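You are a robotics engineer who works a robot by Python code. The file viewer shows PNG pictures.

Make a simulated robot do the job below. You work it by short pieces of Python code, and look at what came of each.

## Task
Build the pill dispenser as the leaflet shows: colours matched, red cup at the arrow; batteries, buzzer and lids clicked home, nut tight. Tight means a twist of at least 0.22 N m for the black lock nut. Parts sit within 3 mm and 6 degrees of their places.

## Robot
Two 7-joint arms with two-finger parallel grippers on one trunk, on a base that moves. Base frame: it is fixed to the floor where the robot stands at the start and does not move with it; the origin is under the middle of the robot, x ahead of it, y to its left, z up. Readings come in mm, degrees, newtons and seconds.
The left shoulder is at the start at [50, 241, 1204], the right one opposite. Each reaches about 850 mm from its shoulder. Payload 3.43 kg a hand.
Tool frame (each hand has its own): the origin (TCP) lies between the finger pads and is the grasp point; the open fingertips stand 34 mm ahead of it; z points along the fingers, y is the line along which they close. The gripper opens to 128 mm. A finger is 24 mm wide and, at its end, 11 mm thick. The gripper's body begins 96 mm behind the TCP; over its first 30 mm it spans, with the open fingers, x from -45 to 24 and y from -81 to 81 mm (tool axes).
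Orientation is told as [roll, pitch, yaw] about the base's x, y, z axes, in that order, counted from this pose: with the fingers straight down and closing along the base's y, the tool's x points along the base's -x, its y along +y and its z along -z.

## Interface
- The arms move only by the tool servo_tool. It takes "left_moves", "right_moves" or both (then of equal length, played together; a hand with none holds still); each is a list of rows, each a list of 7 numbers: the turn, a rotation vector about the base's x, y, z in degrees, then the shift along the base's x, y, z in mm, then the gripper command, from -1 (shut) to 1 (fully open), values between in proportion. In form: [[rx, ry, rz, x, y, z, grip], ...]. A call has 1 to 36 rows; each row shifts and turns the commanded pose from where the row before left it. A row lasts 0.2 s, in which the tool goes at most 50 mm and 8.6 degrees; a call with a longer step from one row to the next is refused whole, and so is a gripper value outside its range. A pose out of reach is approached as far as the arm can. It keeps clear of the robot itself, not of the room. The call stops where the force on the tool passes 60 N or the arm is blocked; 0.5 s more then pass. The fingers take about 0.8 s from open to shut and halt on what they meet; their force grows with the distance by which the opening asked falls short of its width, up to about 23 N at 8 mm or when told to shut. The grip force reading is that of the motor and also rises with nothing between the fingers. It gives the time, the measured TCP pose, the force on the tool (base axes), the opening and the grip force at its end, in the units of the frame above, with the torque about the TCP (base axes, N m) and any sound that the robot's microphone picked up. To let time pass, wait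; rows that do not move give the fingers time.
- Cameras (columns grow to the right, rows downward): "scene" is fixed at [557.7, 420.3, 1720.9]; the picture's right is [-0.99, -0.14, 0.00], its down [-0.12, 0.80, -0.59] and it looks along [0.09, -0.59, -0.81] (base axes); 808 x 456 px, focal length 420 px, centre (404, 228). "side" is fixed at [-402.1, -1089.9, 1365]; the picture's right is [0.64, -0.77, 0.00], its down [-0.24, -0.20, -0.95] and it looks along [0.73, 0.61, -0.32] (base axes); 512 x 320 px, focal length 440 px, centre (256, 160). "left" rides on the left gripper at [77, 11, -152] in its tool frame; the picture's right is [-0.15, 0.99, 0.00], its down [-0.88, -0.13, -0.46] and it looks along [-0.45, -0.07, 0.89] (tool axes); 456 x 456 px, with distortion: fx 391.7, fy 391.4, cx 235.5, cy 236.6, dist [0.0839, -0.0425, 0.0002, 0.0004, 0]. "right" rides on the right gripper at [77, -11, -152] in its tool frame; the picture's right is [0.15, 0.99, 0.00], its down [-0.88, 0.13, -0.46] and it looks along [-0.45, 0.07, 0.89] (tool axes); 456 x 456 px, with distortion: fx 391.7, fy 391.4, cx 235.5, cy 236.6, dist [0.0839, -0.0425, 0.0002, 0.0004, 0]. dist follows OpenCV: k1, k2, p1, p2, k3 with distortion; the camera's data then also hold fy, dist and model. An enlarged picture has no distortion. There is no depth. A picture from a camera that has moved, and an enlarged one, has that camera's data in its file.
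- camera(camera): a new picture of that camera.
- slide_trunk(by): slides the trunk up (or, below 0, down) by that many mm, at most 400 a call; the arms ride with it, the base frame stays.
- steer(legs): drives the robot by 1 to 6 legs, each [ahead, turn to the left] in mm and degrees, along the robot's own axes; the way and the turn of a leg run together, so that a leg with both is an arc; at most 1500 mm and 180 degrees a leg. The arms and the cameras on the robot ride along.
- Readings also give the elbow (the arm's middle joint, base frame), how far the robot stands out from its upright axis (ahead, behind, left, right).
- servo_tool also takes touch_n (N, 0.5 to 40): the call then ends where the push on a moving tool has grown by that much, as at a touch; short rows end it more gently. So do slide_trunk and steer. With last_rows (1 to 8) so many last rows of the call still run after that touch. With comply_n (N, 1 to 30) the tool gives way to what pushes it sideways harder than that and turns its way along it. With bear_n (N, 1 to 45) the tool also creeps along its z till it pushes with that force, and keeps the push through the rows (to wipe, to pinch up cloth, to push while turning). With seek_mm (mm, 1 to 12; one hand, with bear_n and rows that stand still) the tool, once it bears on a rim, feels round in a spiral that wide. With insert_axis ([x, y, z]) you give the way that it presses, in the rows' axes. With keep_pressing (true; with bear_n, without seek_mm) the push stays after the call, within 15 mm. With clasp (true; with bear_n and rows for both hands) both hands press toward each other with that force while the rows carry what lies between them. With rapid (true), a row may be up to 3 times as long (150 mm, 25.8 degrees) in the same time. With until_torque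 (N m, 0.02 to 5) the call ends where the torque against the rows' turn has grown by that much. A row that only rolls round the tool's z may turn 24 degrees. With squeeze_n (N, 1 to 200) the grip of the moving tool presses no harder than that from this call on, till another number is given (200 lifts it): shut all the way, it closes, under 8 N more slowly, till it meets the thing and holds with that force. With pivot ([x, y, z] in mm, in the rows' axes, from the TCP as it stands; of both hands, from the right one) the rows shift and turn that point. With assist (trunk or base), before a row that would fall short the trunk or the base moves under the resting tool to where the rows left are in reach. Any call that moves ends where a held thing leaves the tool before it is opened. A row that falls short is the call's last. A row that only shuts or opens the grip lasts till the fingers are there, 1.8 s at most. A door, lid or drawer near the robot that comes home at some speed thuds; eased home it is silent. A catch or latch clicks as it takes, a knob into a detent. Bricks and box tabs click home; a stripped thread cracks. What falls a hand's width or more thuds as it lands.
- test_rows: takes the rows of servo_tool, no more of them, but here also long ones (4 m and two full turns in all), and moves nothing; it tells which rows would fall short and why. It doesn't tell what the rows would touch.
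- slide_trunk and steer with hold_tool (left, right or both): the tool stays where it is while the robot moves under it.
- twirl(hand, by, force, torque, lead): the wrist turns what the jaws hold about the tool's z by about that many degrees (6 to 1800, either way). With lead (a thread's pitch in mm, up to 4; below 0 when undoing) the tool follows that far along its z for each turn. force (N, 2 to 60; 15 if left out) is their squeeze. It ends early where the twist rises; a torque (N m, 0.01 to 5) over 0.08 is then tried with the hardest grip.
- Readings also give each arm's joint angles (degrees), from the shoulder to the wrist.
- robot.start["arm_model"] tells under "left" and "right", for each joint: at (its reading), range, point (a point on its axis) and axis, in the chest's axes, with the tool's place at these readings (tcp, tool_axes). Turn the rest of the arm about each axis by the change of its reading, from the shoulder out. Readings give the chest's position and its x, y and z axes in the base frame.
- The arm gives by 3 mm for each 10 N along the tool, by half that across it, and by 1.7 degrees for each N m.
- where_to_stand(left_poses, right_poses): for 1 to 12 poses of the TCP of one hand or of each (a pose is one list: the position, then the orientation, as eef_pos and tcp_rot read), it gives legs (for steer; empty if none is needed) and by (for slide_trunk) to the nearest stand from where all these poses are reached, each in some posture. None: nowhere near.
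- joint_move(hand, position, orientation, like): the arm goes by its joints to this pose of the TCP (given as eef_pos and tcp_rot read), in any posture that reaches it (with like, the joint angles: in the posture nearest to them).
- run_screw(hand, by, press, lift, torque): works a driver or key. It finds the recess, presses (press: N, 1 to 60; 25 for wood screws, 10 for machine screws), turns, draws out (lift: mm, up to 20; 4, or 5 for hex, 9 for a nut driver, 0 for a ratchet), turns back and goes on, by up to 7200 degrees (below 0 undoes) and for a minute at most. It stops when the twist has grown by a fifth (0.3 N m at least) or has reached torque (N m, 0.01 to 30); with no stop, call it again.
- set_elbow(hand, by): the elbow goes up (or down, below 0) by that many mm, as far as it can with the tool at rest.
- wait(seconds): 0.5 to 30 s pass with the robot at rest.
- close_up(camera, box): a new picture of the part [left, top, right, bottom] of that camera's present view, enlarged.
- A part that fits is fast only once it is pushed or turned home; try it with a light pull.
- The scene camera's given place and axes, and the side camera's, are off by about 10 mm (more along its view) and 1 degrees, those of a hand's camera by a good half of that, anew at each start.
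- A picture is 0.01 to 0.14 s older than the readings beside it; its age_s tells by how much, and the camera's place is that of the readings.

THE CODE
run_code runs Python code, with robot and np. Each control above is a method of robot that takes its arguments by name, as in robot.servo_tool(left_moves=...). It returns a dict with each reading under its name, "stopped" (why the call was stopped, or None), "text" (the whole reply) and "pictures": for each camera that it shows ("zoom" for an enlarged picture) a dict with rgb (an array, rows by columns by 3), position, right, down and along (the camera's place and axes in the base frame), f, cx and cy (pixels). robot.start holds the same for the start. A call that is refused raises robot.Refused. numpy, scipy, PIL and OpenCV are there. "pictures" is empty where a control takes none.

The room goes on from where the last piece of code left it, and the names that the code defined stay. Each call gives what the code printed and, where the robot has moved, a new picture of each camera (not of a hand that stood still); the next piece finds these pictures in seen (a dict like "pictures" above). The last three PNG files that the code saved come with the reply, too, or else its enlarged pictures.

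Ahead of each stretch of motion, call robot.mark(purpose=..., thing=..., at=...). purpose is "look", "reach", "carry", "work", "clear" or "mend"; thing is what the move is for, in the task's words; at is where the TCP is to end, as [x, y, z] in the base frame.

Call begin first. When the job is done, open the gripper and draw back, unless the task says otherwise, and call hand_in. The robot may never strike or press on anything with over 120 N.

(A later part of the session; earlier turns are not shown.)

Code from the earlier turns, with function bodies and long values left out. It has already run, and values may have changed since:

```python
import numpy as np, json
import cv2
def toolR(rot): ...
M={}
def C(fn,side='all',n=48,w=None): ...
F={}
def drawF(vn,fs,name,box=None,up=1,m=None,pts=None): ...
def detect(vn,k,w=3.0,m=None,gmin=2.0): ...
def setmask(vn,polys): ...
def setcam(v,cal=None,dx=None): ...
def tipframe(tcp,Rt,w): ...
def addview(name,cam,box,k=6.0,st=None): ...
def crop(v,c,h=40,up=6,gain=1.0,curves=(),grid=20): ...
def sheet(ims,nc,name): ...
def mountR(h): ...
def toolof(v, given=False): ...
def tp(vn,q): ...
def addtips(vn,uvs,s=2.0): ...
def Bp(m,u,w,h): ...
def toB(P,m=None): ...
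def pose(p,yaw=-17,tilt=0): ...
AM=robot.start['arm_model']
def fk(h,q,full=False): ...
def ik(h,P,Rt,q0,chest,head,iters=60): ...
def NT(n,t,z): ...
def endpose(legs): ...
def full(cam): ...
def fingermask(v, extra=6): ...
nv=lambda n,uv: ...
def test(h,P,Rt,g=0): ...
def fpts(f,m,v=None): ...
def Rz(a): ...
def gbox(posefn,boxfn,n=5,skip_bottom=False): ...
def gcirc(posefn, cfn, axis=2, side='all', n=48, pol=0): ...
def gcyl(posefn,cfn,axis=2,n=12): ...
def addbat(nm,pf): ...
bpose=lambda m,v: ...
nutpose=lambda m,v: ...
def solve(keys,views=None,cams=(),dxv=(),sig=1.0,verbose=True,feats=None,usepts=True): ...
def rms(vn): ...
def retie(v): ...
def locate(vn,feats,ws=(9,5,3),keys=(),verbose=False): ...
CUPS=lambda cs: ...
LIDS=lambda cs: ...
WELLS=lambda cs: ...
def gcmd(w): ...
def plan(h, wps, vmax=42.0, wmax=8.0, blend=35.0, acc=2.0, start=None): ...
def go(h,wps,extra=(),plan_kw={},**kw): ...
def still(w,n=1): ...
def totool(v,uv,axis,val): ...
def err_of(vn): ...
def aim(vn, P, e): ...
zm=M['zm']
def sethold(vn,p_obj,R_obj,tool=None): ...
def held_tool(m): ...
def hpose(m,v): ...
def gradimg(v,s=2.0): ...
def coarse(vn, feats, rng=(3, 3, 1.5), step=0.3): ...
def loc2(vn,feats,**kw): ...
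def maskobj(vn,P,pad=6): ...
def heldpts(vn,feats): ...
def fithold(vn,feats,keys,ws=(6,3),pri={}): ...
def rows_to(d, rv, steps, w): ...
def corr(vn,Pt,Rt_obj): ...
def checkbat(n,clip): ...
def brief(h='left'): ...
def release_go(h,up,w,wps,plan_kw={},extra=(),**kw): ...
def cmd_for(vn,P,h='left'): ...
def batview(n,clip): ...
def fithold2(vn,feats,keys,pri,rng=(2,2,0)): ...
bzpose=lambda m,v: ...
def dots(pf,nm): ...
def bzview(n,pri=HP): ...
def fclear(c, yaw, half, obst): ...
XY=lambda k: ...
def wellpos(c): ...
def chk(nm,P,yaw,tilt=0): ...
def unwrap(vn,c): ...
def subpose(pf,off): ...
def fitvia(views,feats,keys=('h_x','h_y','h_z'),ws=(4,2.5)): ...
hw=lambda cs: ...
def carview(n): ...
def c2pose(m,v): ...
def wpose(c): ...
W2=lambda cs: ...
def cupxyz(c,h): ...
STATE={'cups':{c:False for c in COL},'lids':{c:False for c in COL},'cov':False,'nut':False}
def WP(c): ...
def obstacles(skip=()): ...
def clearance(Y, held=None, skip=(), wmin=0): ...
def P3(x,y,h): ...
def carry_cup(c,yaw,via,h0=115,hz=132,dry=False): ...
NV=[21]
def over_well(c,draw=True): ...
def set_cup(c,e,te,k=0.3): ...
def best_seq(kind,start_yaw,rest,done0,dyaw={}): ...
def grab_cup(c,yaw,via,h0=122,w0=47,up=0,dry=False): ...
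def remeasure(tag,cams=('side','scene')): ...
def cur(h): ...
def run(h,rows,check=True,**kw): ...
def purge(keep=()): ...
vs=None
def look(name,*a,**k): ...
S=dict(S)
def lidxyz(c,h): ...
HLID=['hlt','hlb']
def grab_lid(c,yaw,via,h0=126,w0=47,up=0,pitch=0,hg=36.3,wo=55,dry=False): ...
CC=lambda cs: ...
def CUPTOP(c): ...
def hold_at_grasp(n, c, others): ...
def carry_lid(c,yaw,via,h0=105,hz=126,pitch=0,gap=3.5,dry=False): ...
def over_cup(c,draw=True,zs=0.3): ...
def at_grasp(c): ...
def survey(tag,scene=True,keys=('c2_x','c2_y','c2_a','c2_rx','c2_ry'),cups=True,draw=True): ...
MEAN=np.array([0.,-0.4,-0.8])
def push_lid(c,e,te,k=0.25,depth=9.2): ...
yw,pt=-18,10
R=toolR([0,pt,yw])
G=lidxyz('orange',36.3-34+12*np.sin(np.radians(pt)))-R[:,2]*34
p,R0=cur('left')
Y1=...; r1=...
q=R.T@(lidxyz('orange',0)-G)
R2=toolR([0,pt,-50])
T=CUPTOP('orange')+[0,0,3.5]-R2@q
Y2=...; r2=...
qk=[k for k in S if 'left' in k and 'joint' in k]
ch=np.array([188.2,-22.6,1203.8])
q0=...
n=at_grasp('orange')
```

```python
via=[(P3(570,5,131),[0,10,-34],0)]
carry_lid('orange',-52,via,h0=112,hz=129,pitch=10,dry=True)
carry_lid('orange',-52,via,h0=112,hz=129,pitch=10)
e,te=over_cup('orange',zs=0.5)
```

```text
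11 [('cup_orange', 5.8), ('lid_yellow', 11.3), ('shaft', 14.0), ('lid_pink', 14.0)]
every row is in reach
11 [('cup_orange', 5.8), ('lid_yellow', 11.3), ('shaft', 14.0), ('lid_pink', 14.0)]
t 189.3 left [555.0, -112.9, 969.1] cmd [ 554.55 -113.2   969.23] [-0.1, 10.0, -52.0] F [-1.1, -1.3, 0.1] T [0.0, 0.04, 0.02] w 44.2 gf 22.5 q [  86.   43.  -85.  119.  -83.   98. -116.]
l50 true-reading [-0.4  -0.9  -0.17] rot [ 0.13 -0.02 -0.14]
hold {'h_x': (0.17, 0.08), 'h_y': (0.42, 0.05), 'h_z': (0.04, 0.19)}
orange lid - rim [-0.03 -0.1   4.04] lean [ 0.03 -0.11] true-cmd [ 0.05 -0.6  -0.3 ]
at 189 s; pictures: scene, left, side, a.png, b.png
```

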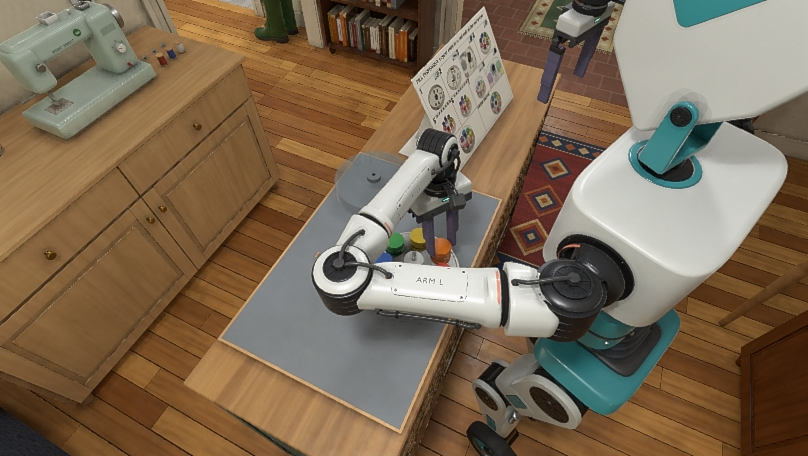

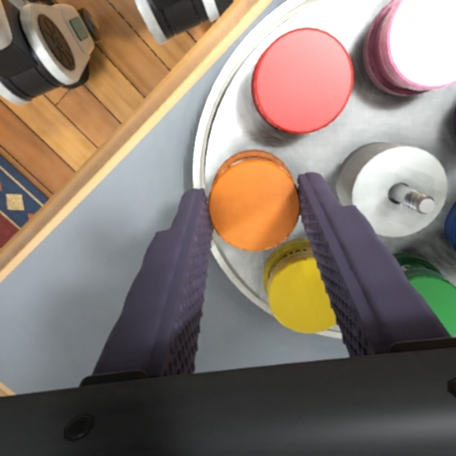

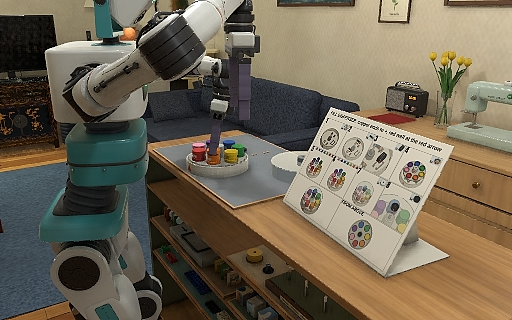

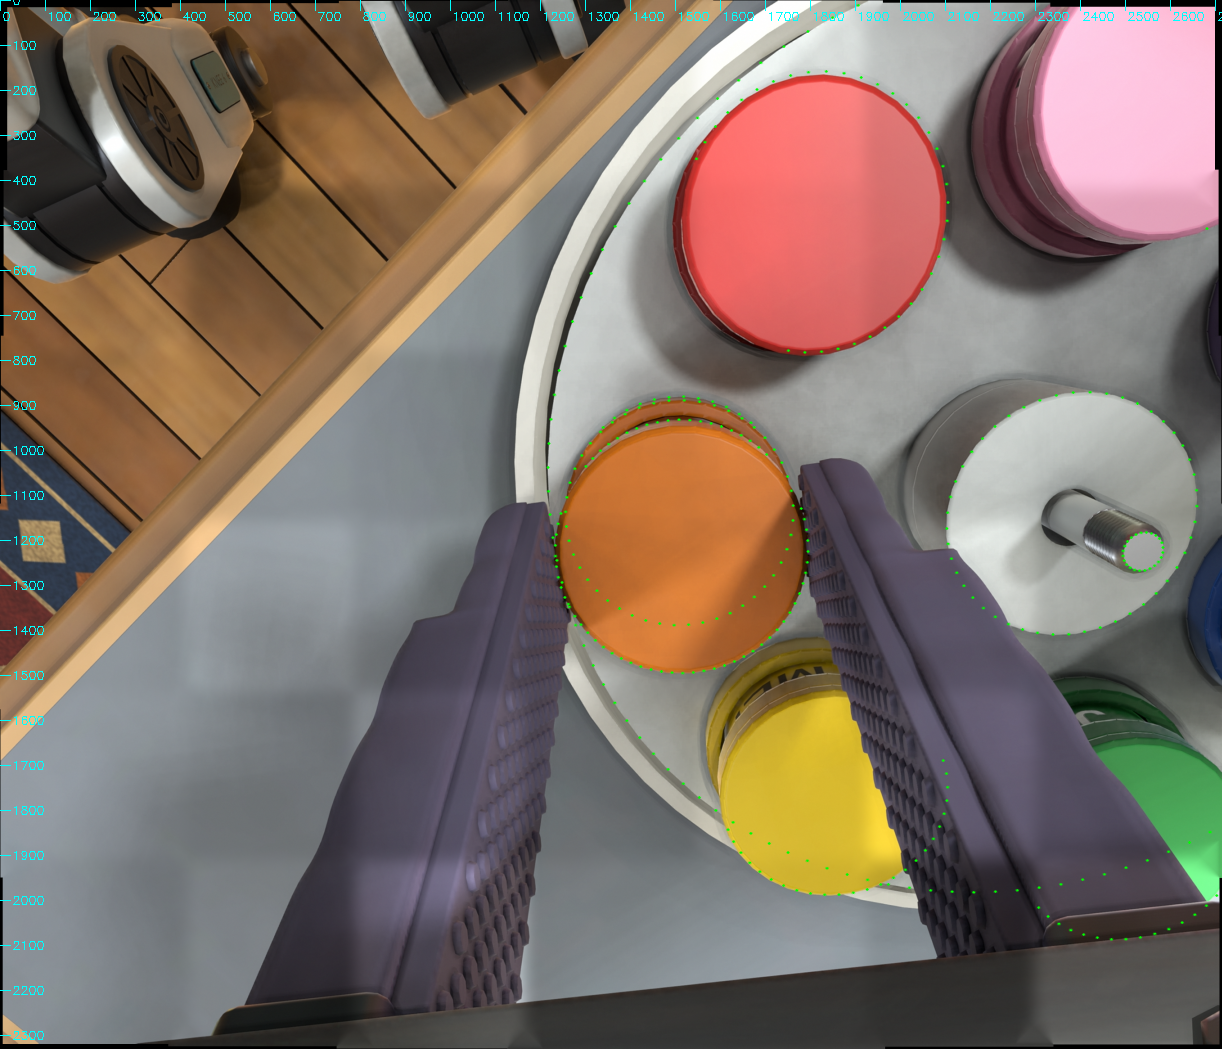

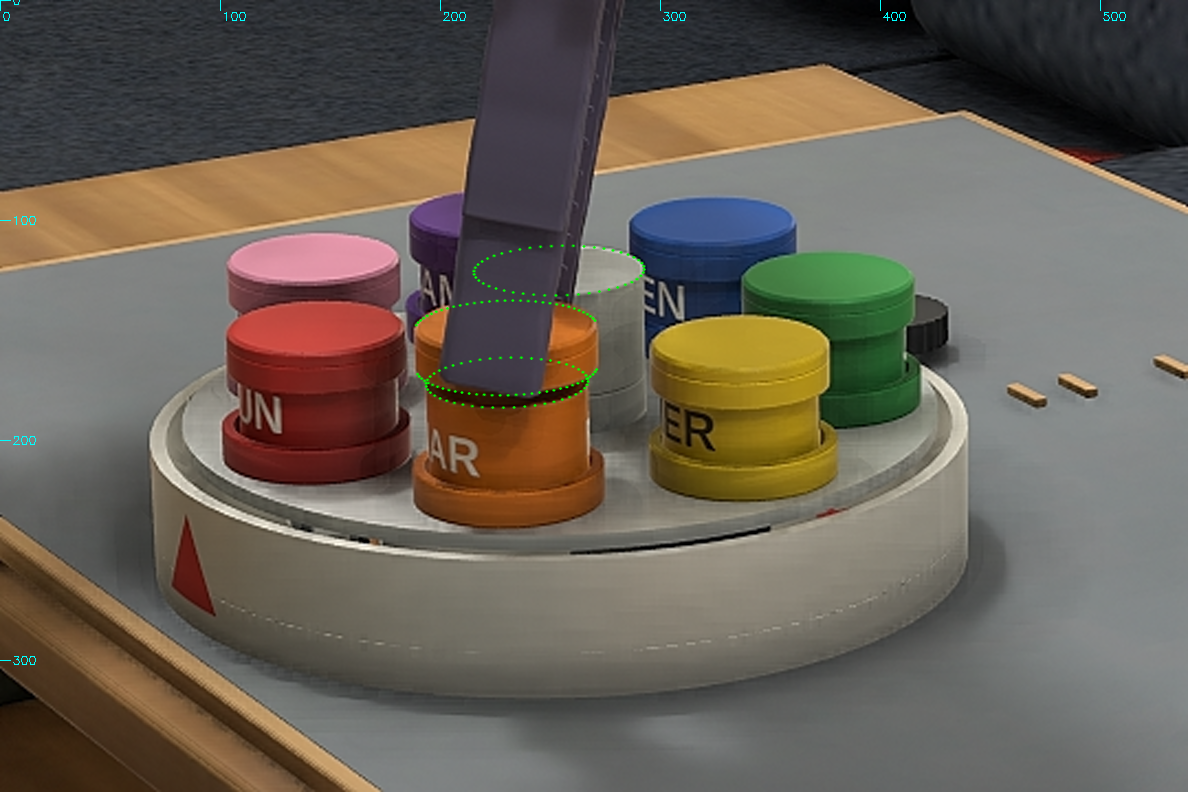

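```python
ok=push_lid('orange',e,te,depth=11.5); print(ok)
if ok: STATE['lids']['orange']=True
v=addview('sg2','side',[175,125,265,185]); drawF('sg2',['Lt_orange','Lb_orange','Hub'],'b.png',None,2.2)
for k in ['knob','knobh','covt','nuth','nutt','nutb','shtop','Hub','bo']:
    print(k, F[k] if not callable(F[k]) else 'fn')
print({k:round(float(v),2) for k,v in M.items() if any(t in k for t in('cov','knob','nut','sh'))})
```

```text
t 192.2 left [552.8, -113.6, 957.6] cmd [ 554.59 -113.15  957.6 ] [0.0, 10.0, -52.0] F [0.5, 0.5, 1.6] T [0.01, -0.01, -0.01] w 44.2 gf 23.1 q [  84.   43.  -86.  119.  -84.   97. -116.]
  >> heard: snap
  >> stopped in row 11 (left hand): the force on the tool changed by as much as was asked; the commanded pose now lies on the row's line, as far along as the tool got
True
knob {'kind': 'c', 'fn': <function <lambda> at 0x7fc6c7cd9d00>, 'side': 'all', 'n': 48, 'w': None, 'pol': 0}
knobh {'kind': 'c', 'fn': <function <lambda> at 0x7fc6c7cd9da0>, 'side': 'all', 'n': 24, 'w': None, 'pol': 1}
covt {'kind': 'c', 'fn': <function <lambda> at 0x7fc6c7cd9e40>, 'side': 'all', 'n': 120, 'w': None, 'pol': 0}
nuth {'kind': 'c', 'fn': <function <lambda> at 0x7fc6c7cd9c60>, 'side': 'all', 'n': 24, 'w': None, 'pol': 1}
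nutt {'kind': 'g', 'fn': <function gcirc.<locals>.fn at 0x7fc6c7b385e0>, 'pol': 0}
nutb {'kind': 'g', 'fn': <function gcirc.<locals>.fn at 0x7fc6c7b38720>, 'pol': 0}
shtop {'kind': 'g', 'fn': <function gcirc.<locals>.fn at 0x7fc6c7b38400>, 'pol': 0}
Hub {'kind': 'g', 'fn': <function gcirc.<locals>.fn at 0x7fc6c7a84b80>, 'pol': 0}
bo {'kind': 'c', 'fn': <function <lambda> at 0x7fc6c7cdbf60>, 'side': 'all', 'n': 160, 'w': None, 'pol': -1}
{'hsh': 108.06, 'rsh': 3.99, 'cov_x': 748.26, 'cov_y': -329.0, 'Rcov': 106.0, 'hcov': 44.0, 'nut_x': 794.45, 'nut_y': -18.14}
at 192 s; pictures: scene, left, side, b.png
```

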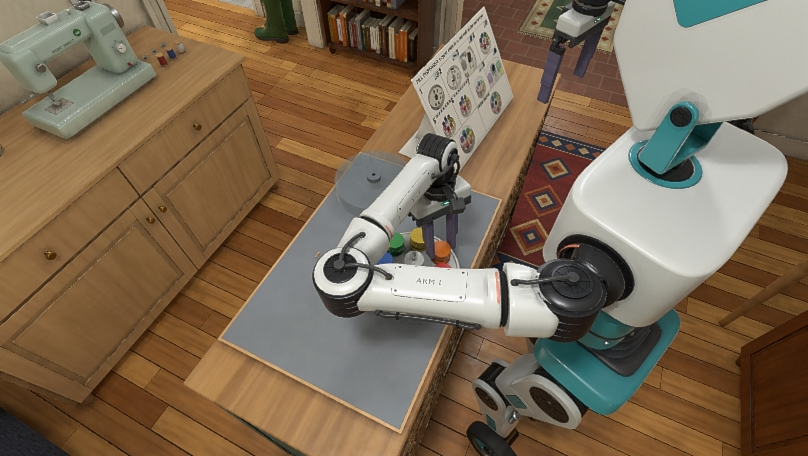

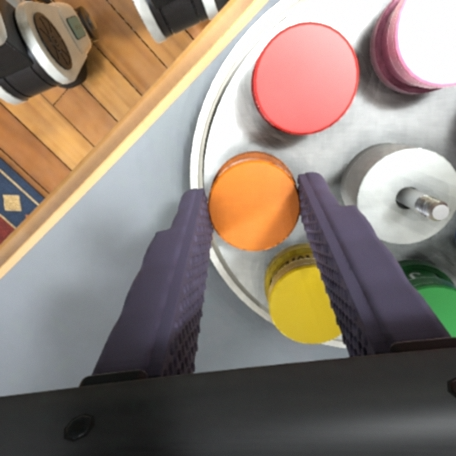

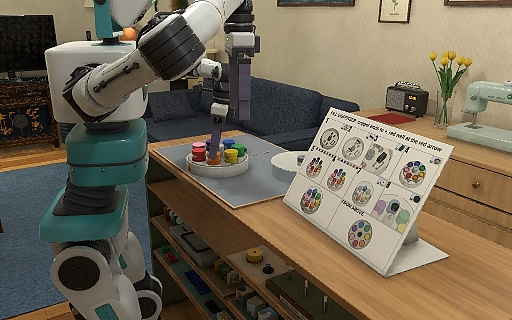

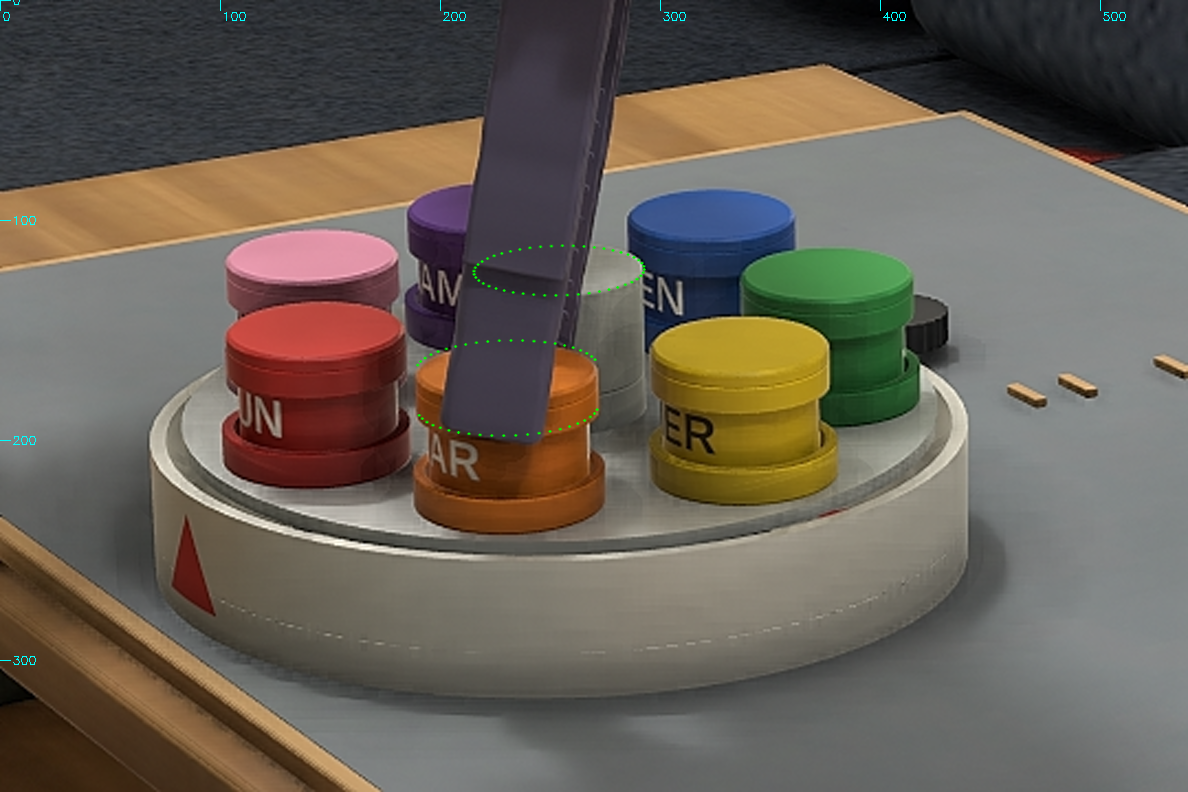

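```python
from PIL import Image
z=robot.close_up(camera='side',box=[330,180,420,260])['pictures']['zoom']['rgb']; Image.fromarray(z).resize((z.shape[1]*2,z.shape[0]*2),Image.LANCZOS).save('a.png')
z=robot.close_up(camera='scene',box=[325,140,425,230])['pictures']['zoom']['rgb']; Image.fromarray(z).resize((z.shape[1]*2,z.shape[0]*2),Image.LANCZOS).save('b.png')
z=robot.close_up(camera='side',box=[262,140,322,180])['pictures']['zoom']['rgb']; Image.fromarray(z).resize((z.shape[1]*3,z.shape[0]*3),Image.LANCZOS).save('c.png')
print({k:round(float(v),2) for k,v in M.items() if not k.startswith(('C_','cup_','lid_'))})
```

```text
{'zm': 857.34, 'hcup': 30.11, 'rco': 19.98, 'rci': 18.11, 'hlid': 10.21, 'rl': 22.34, 'car_x': 527.18, 'car_y': -271.36, 'car_a': 72.67, 'Rw': 70.03, 'rwo': 23.72, 'rwi': 20.75, 'hw': 13.17, 'hhub': 42.11, 'rhub': 21.94, 'rhole': 5.14, 'Rcar': 98.01, 'hpl': 4.16, 'b_x': 608.93, 'b_y': -69.56, 'b_a': -17.29, 'Rbo': 106.01, 'Rbi': 101.98, 'hb': 36.09, 'hf': 12.36, 'rbh': 19.98, 'hbh': 35.52, 'hsh': 108.06, 'rsh': 3.99, 'cov_x': 748.26, 'cov_y': -329.0, 'hk': 58.68, 'rk': 19.04, 'rkh': 4.7, 'Rcov': 106.0, 'hcov': 44.0, 'nut_x': 794.45, 'nut_y': -18.14, 'hn': 12.97, 'rnh': 4.3, 'fw': 11.82, 'fy': 0.72, 'fz': 33.93, 'fwo': 11.05, 'fyo': 11.24, 'fzo': 32.91, 'rb': 6.99, 'Lb': 24.8, 'Lp': 23.48, 'Lc': 10.0, 'hbat': 7.0, 'zl': 19.47, 'zw': 11.61, 'zh': 9.83, 'ucl': 58.04, 'up': 8.87, 'wp': 17.01, 'hp': 23.22, 'wpl': 27.41, 'hpl2': 28.47, 'wz': -64.07, 'fu': 22.2, 'fwz': 13.95, 'hfr': 19.48, 'sq': 9.0, 'hsq': 47.5, 'tpl': 1.3, 'upl': 7.5, 'bat0_x': 793.33, 'bat0_y': -80.55, 'bat0_a': -107.25, 'bat1_x': 841.08, 'bat1_y': -95.42, 'bat1_a': -107.25, 'bz_x': 762.82, 'bz_y': -164.73, 'bz_a': -17.5, 'rst': 2.98, 'rn': 16.74, 'h_x': 0.17, 'h_y': 0.42, 'h_z': 0.04, 'h_rx':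 0.0, 'h_ry': 0.0, 'h_rz': 0.0, 'du': 5.99, 'dw': 5.42, 'dr': 1.73, 'c2_x': 609.03, 'c2_y': -69.99, 'c2_z': 35.89, 'c2_a': 162.78, 'c2_rx': -0.05, 'c2_ry': -0.01, 'L_red_x': 0.0, 'L_red_y': 0.0, 'L_orange_x': 0.0, 'L_orange_y': 0.0, 'L_yellow_x': 0.0, 'L_yellow_y': 0.0, 'L_green_x': 0.0, 'L_green_y': 0.0, 'L_blue_x': 0.0, 'L_blue_y': 0.0, 'L_purple_x': 0.0, 'L_purple_y': 0.0, 'L_pink_x': 0.0, 'L_pink_y': 0.0, 'Ldep': 6.41}
at 192 s; pictures: a.png, b.png, c.png
```

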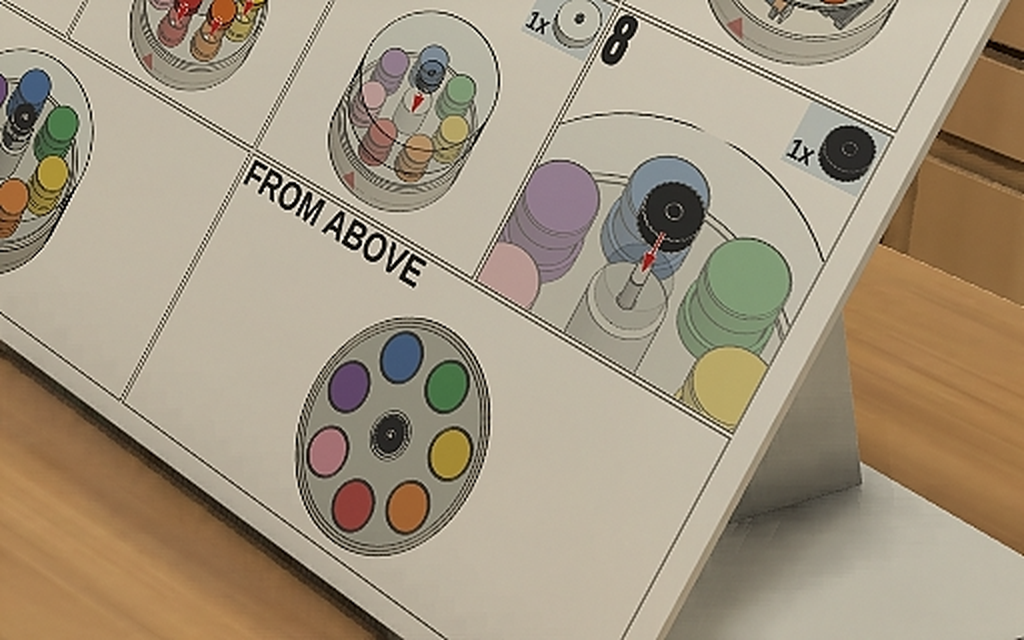

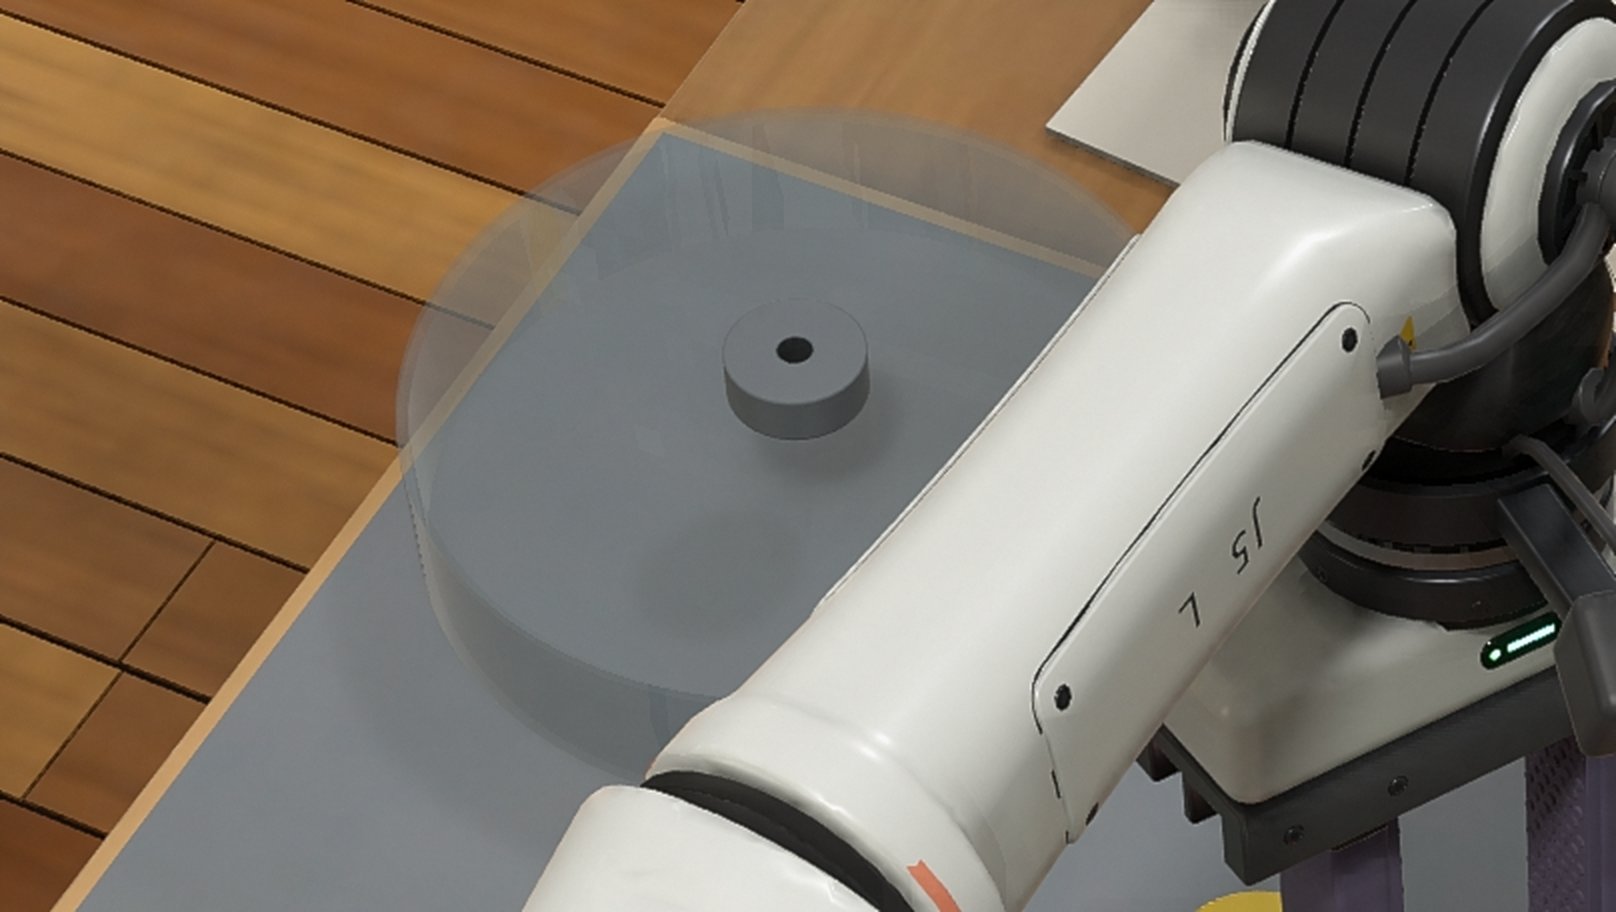

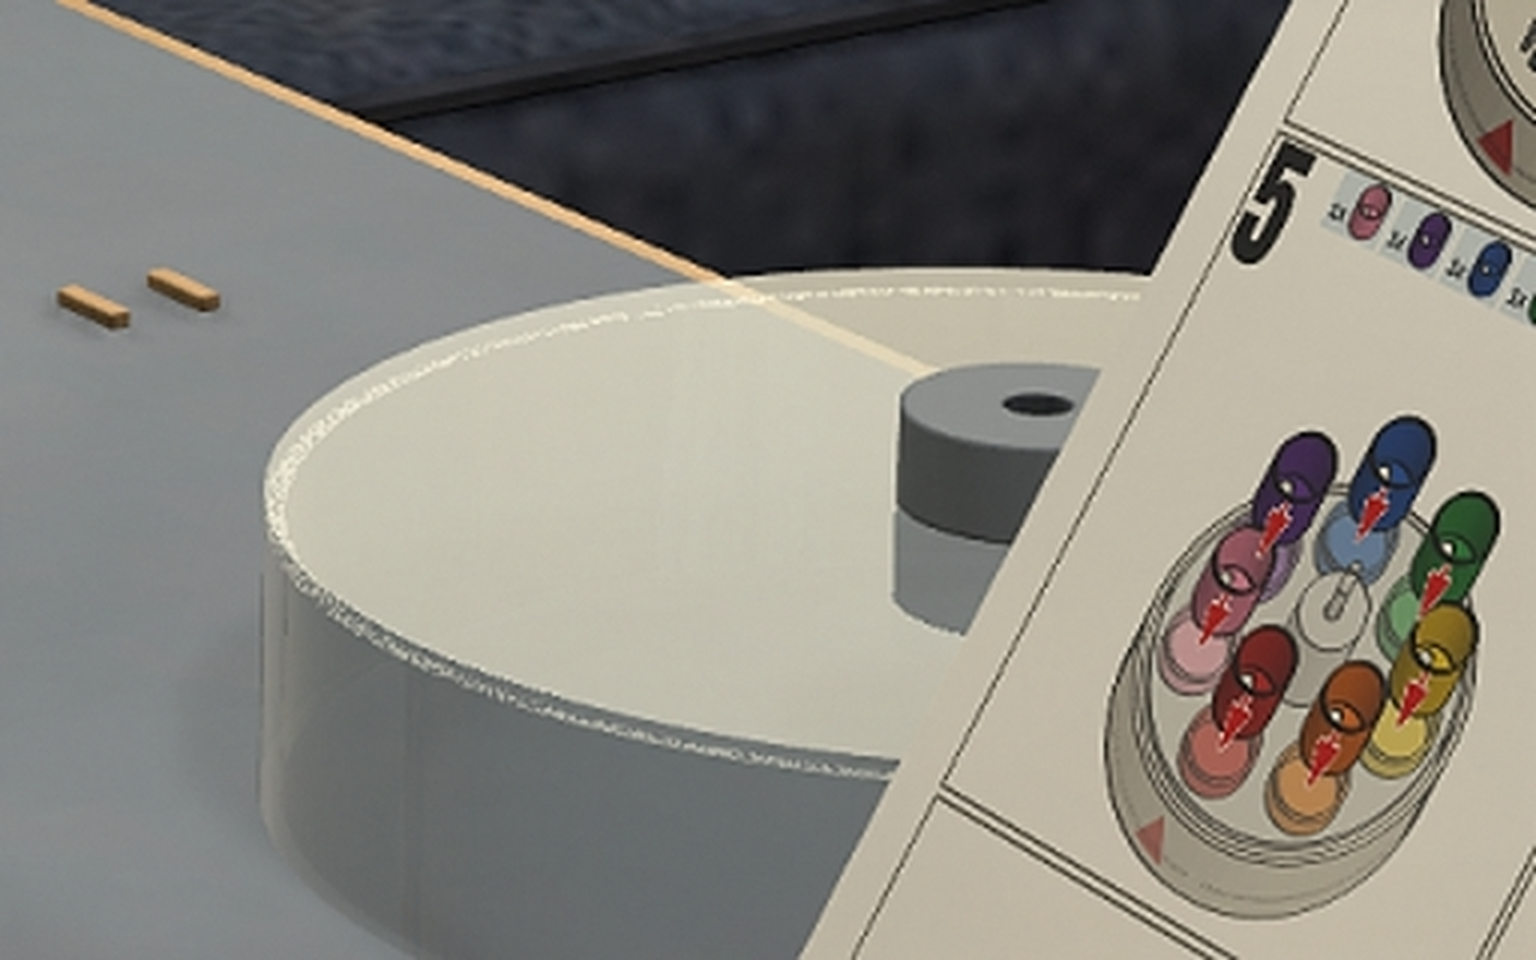

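```python
covp=lambda m,v:(np.array([m['cov_x'],m['cov_y'],m['zm']]),np.eye(3))
F['Kt']=gcirc(covp,lambda m:(m['hk'],m['rk']),side='all')
F['Kh']=gcirc(covp,lambda m:(m['hk'],m['rkh']),n=24)
F['Kb']=gcirc(covp,lambda m:(m['hcov'],m['rk']),side='near')
F['Kw']=gcyl(covp,lambda m:(m['hcov']+1,m['hk']-1,m['rk']))
F['Ct']=gcirc(covp,lambda m:(m['hcov'],m['Rcov']),n=120)
F['Cw']=gcyl(covp,lambda m:(5,m['hcov']-4,m['Rcov']))
vs=addview('scov','side',[262,135,322,180]); vc=addview('ccov','scene',[325,140,425,230])
def polymask(v,poly):
    H,W=v['rgb'].shape[:2]; mk=np.zeros((H,W),np.uint8); cv2.fillPoly(mk,[np.array(poly,np.int32)],1); v['mask']=mk
print(vs['rgb'].shape,vc['rgb'].shape)
drawF('scov',['Kt','Kh','Kb','Kw','Ct','Cw'],'a.png',None,3); drawF('ccov',['Kt','Kh','Kb','Kw','Ct','Cw'],'b.png',None,2)
```

```text
Traceback (most recent call last):
  File "code96", line 2, in <module>
    F['Kt']=gcirc(covp,lambda m:(m['hk'],m['rk']),side='all')
            ~~~~~^^^^^^^^^^^^^^^^^^^^^^^^^^^^^^^^^^^^^^^^^^^^
  File "code24", line 31, in gcirc
    return G(fn,pol)
TypeError: 'numpy.ndarray' object is not callable
at 192 s; pictures: none, as the robot has not moved
```

```python
def G(fn,pol=0): return {'kind':'g','fn':fn,'pol':pol}
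covp=lambda m,v:(np.array([m['cov_x'],m['cov_y'],m['zm']]),np.eye(3))
F['Kt']=gcirc(covp,lambda m:(m['hk'],m['rk']),side='all')
F['Kh']=gcirc(covp,lambda m:(m['hk'],m['rkh']),n=24)
F['Kb']=gcirc(covp,lambda m:(m['hcov'],m['rk']),side='near')
F['Kw']=gcyl(covp,lambda m:(m['hcov']+1,m['hk']-1,m['rk']))
F['Ct']=gcirc(covp,lambda m:(m['hcov'],m['Rcov']),n=120)
F['Cw']=gcyl(covp,lambda m:(5,m['hcov']-4,m['Rcov']))
vs=addview('scov','side',[262,135,322,180]); vc=addview('ccov','scene',[325,140,425,230])
def polymask(v,poly):
    H,W=v['rgb'].shape[:2]; mk=np.zeros((H,W),np.uint8); cv2.fillPoly(mk,[np.array(poly,np.int32)],1); v['mask']=mk
print(vs['rgb'].shape,vc['rgb'].shape)
drawF('scov',['Kt','Kh','Kb','Kw','Ct','Cw'],'a.png',None,3); drawF('ccov',['Kt','Kh','Kb','Kw','Ct','Cw'],'b.png',None,2)
```

```text
(320, 512, 3) (540, 807, 3)
at 192 s; pictures: a.png, b.png
```

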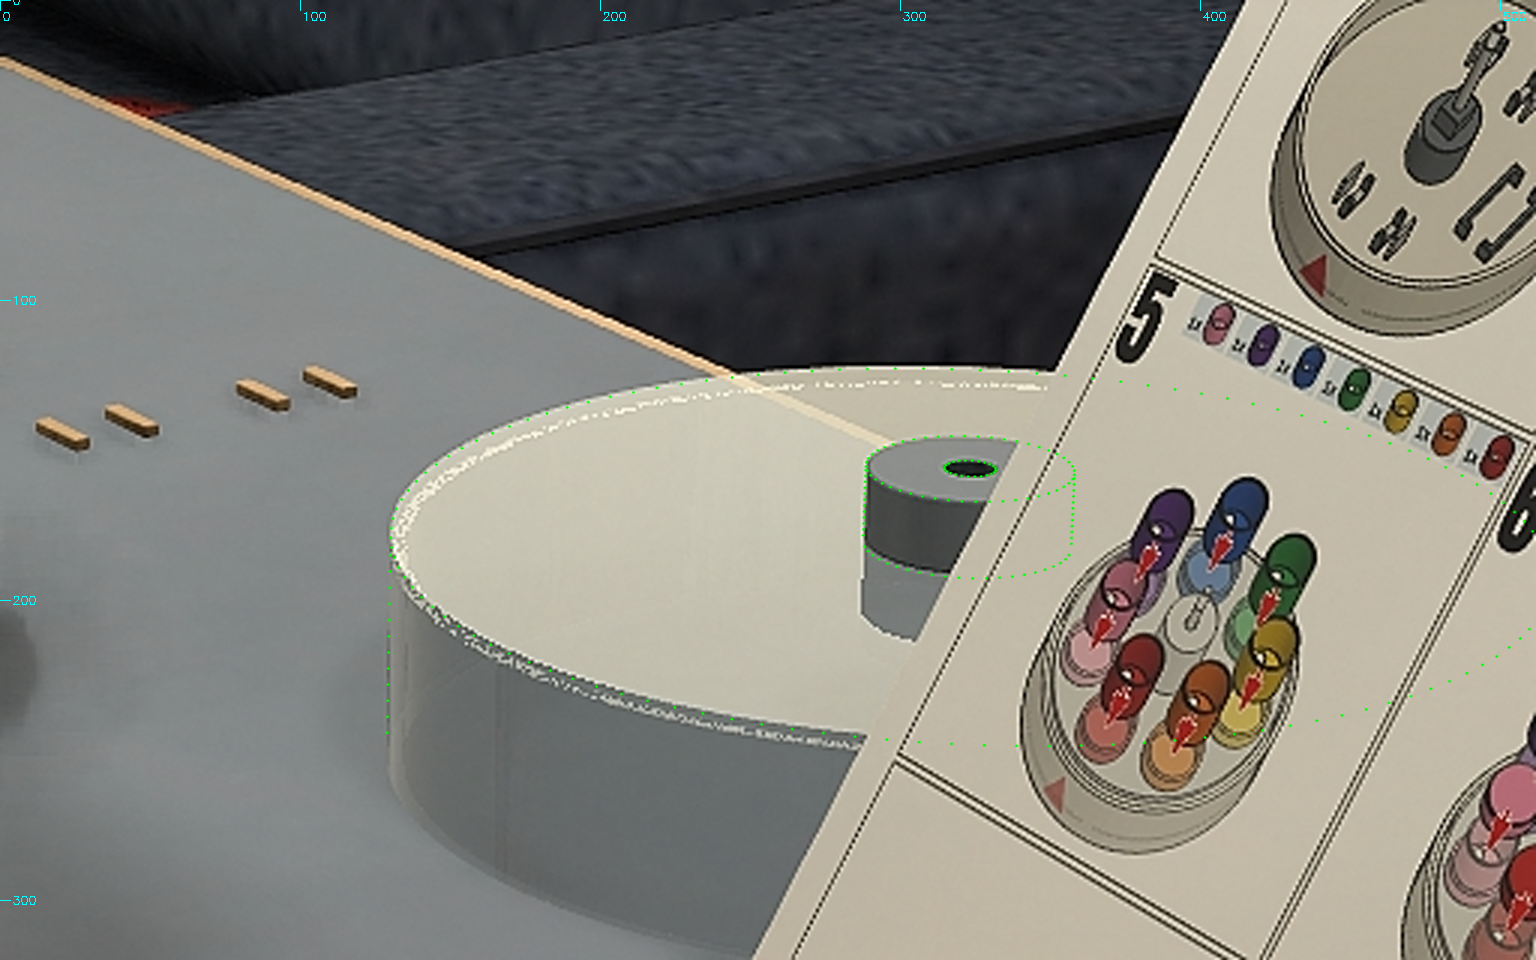

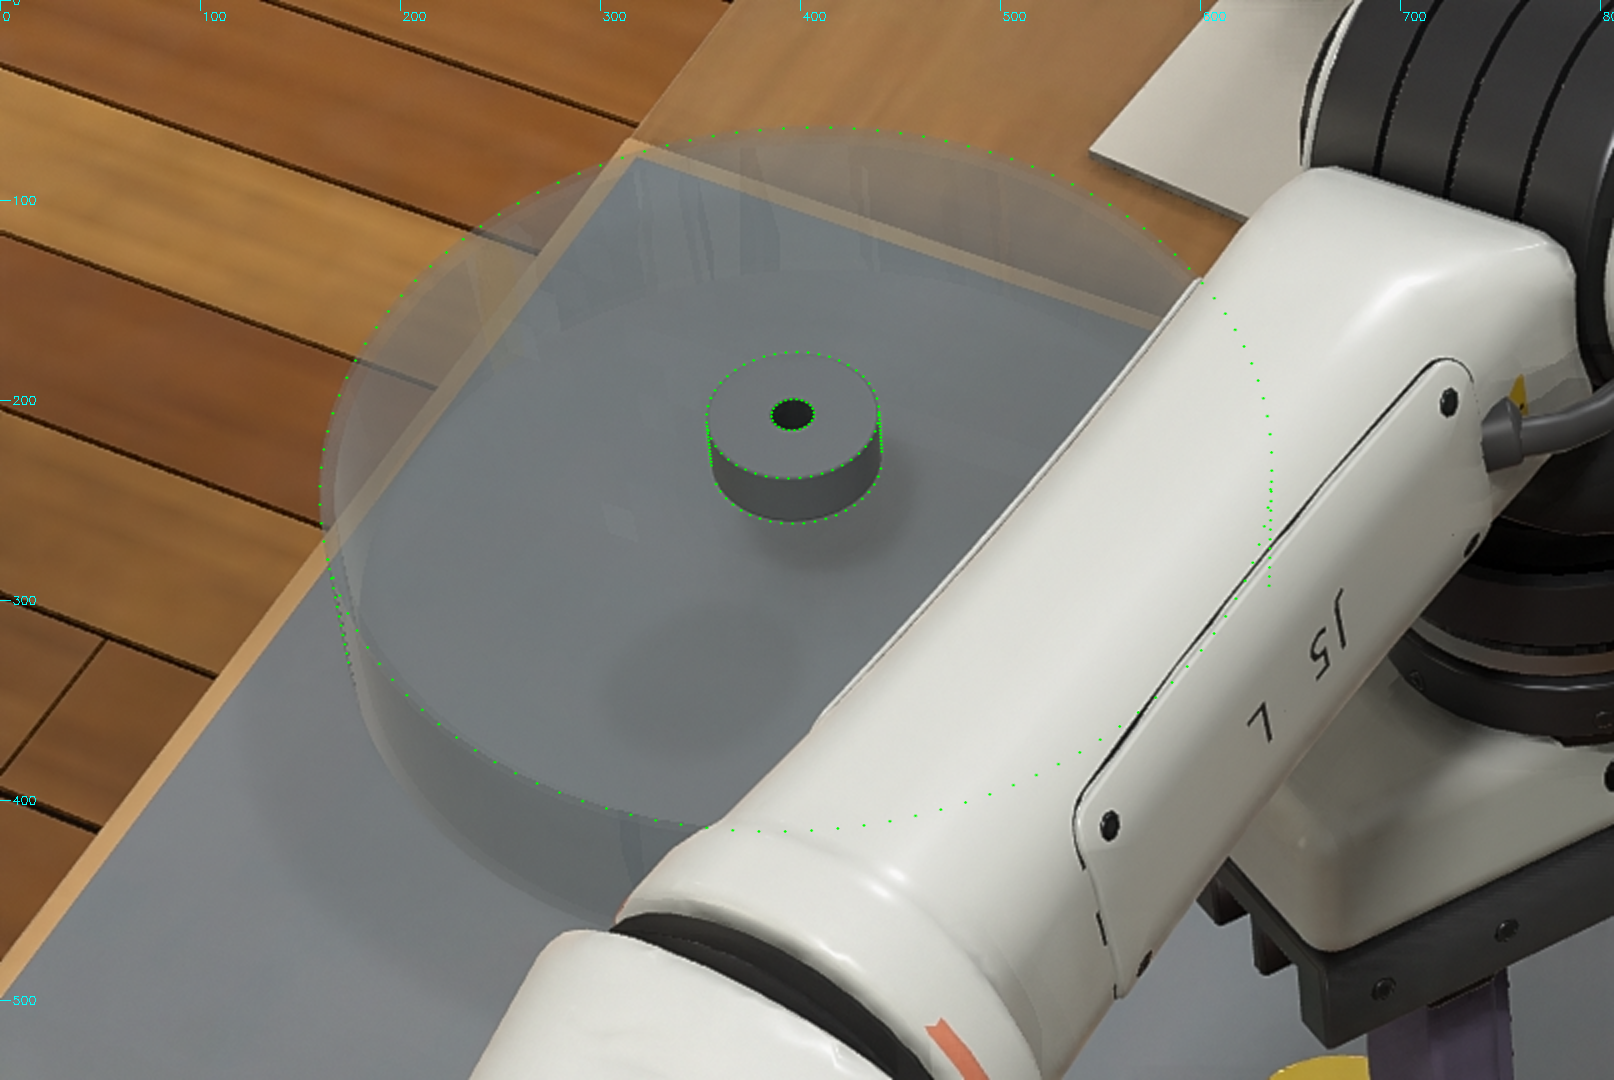

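```python
M['hcov']=44.7
def ikpath(Y,q0=None,every=1):
    q0=np.array(S['left_joint angles'],float) if q0 is None else q0
    for i,y in enumerate(Y):
        q0,er,el=ik('left',y[:3],toolR(y[3:6]),q0,np.array([188.2,-22.6,1203.8]),-39.1)
        if i%every==0 or i==len(Y)-1: print(np.round(y[:2],0),round(y[2]-zm),np.round(y[3:7],0),np.round(q0,0),round(er,1))
    return q0
GK=P3(*XY('cov'),81.3); ywc=-20
p,R0=cur('left')
rowsA,YA=plan('left',[(P3(p[0]+1,p[1]-2,130),[0,10,-52],51),(P3(650,-220,128),[0,4,-35],54),(GK+[0,0,34]-MEAN,[0,0,ywc],54),(GK+[0,0,4]-MEAN,None,54)],start=(p+[0,0,1.5],R0,51),blend=[16,40,22],vmax=42)
print(len(rowsA),clearance(YA))
qq=ikpath(YA)
C0=XY('b')
rowsB,YB=plan('left',[(P3(*(XY('cov')+[-3,6]),160),None,0),(P3(665,-175,208),[0,0,-8],0),(P3(*C0,206),[0,0,0],0),(P3(*C0,152),None,0)],start=(GK,toolR([0,0,ywc]),0),blend=[40,40,14],vmax=34)
qq=ikpath(YB,qq)
print(robot.test_rows(left_moves=[[0,0,0,0,0,1.5,-1]]+rowsA+[[0,0,0,0,0,-4,-1]]+rowsB)['text'])
```

```text
10 [('lid_orange', 2.7), ('cup_orange', 5.1), ('cov', 7.1), ('knob', 7.5)]
[ 555. -113.] 102 [ -0.  10. -52.  51.] [  84.   43.  -86.  119.  -85.   97. -116.] 0.0
[ 555. -114.] 116 [ -0.  10. -52.  51.] [  86.   43.  -85.  119.  -83.   98. -116.] 0.0
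[ 568. -129.] 130 [  0.   9. -50.  51.] [  87.   41.  -84.  115.  -82.   99. -116.] 0.0
[ 596. -160.] 129 [  0.   7. -45.  52.] [  87.   38.  -84.  107.  -84.   98. -116.] 0.0
[ 624. -191.] 129 [  0.   6. -40.  53.] [  88.   35.  -84.   98.  -86.   97. -117.] 0.0
[ 652. -222.] 127 [  0.   4. -35.  54.] [  88.   31.  -85.   89.  -88.   96. -117.] 0.0
[ 680. -253.] 124 [  0.   3. -30.  54.] [  88.   26.  -85.   78.  -90.   95. -119.] 0.0
[ 708. -284.] 121 [  0.   2. -26.  54.] [  89.   19.  -86.   65.  -91.   94. -122.] 0.1
[ 735. -314.] 118 [  0.   1. -22.  54.] [  89.   11.  -86.   48.  -93.   93. -126.] 0.0
[ 748. -328.] 100 [  0.   0. -20.  54.] [  88.    6.  -87.   37.  -94.   90. -130.] 0.2
[ 748. -329.] 86 [  0.   0. -20.  54.] [  87.    6.  -87.   37.  -94.   89. -130.] 0.0
[ 748. -329.] 81 [  0.   0. -20.   0.] [  86.    6.  -87.   36.  -94.   88. -130.] 0.0
[ 748. -328.] 92 [  0.   0. -20.   0.] [  87.    6.  -87.   37.  -94.   89. -130.] 0.1
[ 747. -327.] 113 [  0.   0. -20.   0.] [  89.    7.  -86.   39.  -93.   91. -129.] 0.0
[ 744. -320.] 144 [  0.   0. -20.   0.] [  92.    9.  -86.   43.  -92.   94. -127.] 0.0
[ 733. -301.] 166 [  0.   0. -18.   0.] [  93.   15.  -85.   53.  -91.   97. -120.] 0.1
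[ 719. -275.] 176 [  0.   0. -16.   0.] [  94.   21.  -84.   65.  -90.   98. -112.] 0.1
[ 704. -248.] 184 [  0.   0. -14.   0.] [  94.   27.  -83.   76.  -89.  100. -105.] 0.0
[ 690. -221.] 193 [  0.   0. -12.   0.] [ 95.  32. -82.  85. -87. 101. -99.] 0.0
[ 675. -194.] 201 [  0.   0. -10.   0.] [ 95.  36. -81.  93. -85. 102. -93.] 0.0
[ 661. -166.] 206 [ 0.  0. -7.  0.] [ 95.  41. -80. 100. -83. 103. -88.] 0.0
[ 646. -139.] 207 [ 0.  0. -5.  0.] [ 96.  46. -79. 108. -82. 103. -83.] 0.0
[ 631. -110.] 207 [ 0.  0. -3.  0.] [ 96.  51. -78. 115. -80. 103. -78.] 0.0
[616. -82.] 206 [ 0.  0. -1.  0.] [ 96.  55. -77. 121. -78. 103. -74.] 0.0
[609. -70.] 184 [0. 0. 0. 0.] [ 93.  58. -78. 125. -80. 101. -73.] 0.0
[609. -70.] 163 [0. 0. 0. 0.] [ 91.  59. -80. 126. -83.  98. -73.] 0.0
[609. -70.] 152 [0. 0. 0. 0.] [ 90.  59. -81. 127. -85.  97. -73.] 0.0
every row is in reach
at 192 s; pictures: scene, side
```

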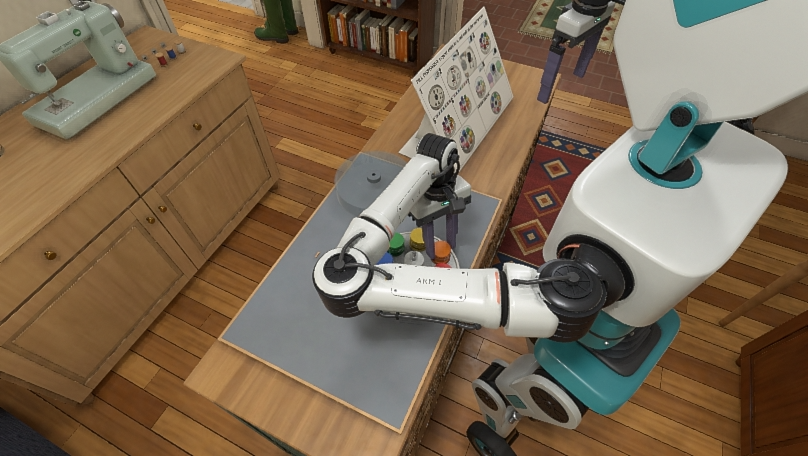

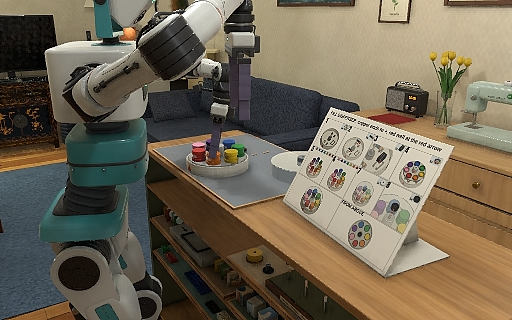

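```python
robot.mark(purpose="reach",thing="clear cover",at=list(GK))
run('left',[[0,0,0,0,0,1.5,-1]]+still(51)+rowsA+[[0,0,0,0,0,-2.8,gcmd(50)],[0,0,0,0,0,-1.2,gcmd(46)]]+still(0))
n='l%d'%NV[0]; NV[0]+=1; look(n); print(n)
drawF(n,['Kt','Kh','Kb','Ct','bo'],'a.png',None,0.45)
survey('cv')
```

```text
t 196.0 left [746.7, -327.5, 938.4] cmd [ 748.26 -328.6   939.44] [0.0, -0.1, -19.9] F [0.0, 0.6, -0.1] T [0.02, 0.0, -0.01] w 37.6 gf 23.1 q [  86.    6.  -86.   38.  -95.   89. -129.]
l51
{'c2_x': 609.19, 'c2_y': -69.71, 'c2_a': 162.94, 'c2_rx': -0.05, 'c2_ry': -0.01, 'C_red_x': 0.51, 'C_red_y': -0.15, 'C_orange_x': -0.01, 'C_orange_y': 0.15, 'C_yellow_x': 0.07, 'C_yellow_y': 1.14, 'C_green_x': -0.43, 'C_green_y': 0.41, 'C_blue_x': -0.79, 'C_blue_y': 0.34, 'C_purple_x': -0.12, 'C_purple_y': -0.29, 'C_pink_x': 0.11, 'C_pink_y': 0.57}
at 196 s; pictures: scene, left, side, a.png, b.png, c.png
```

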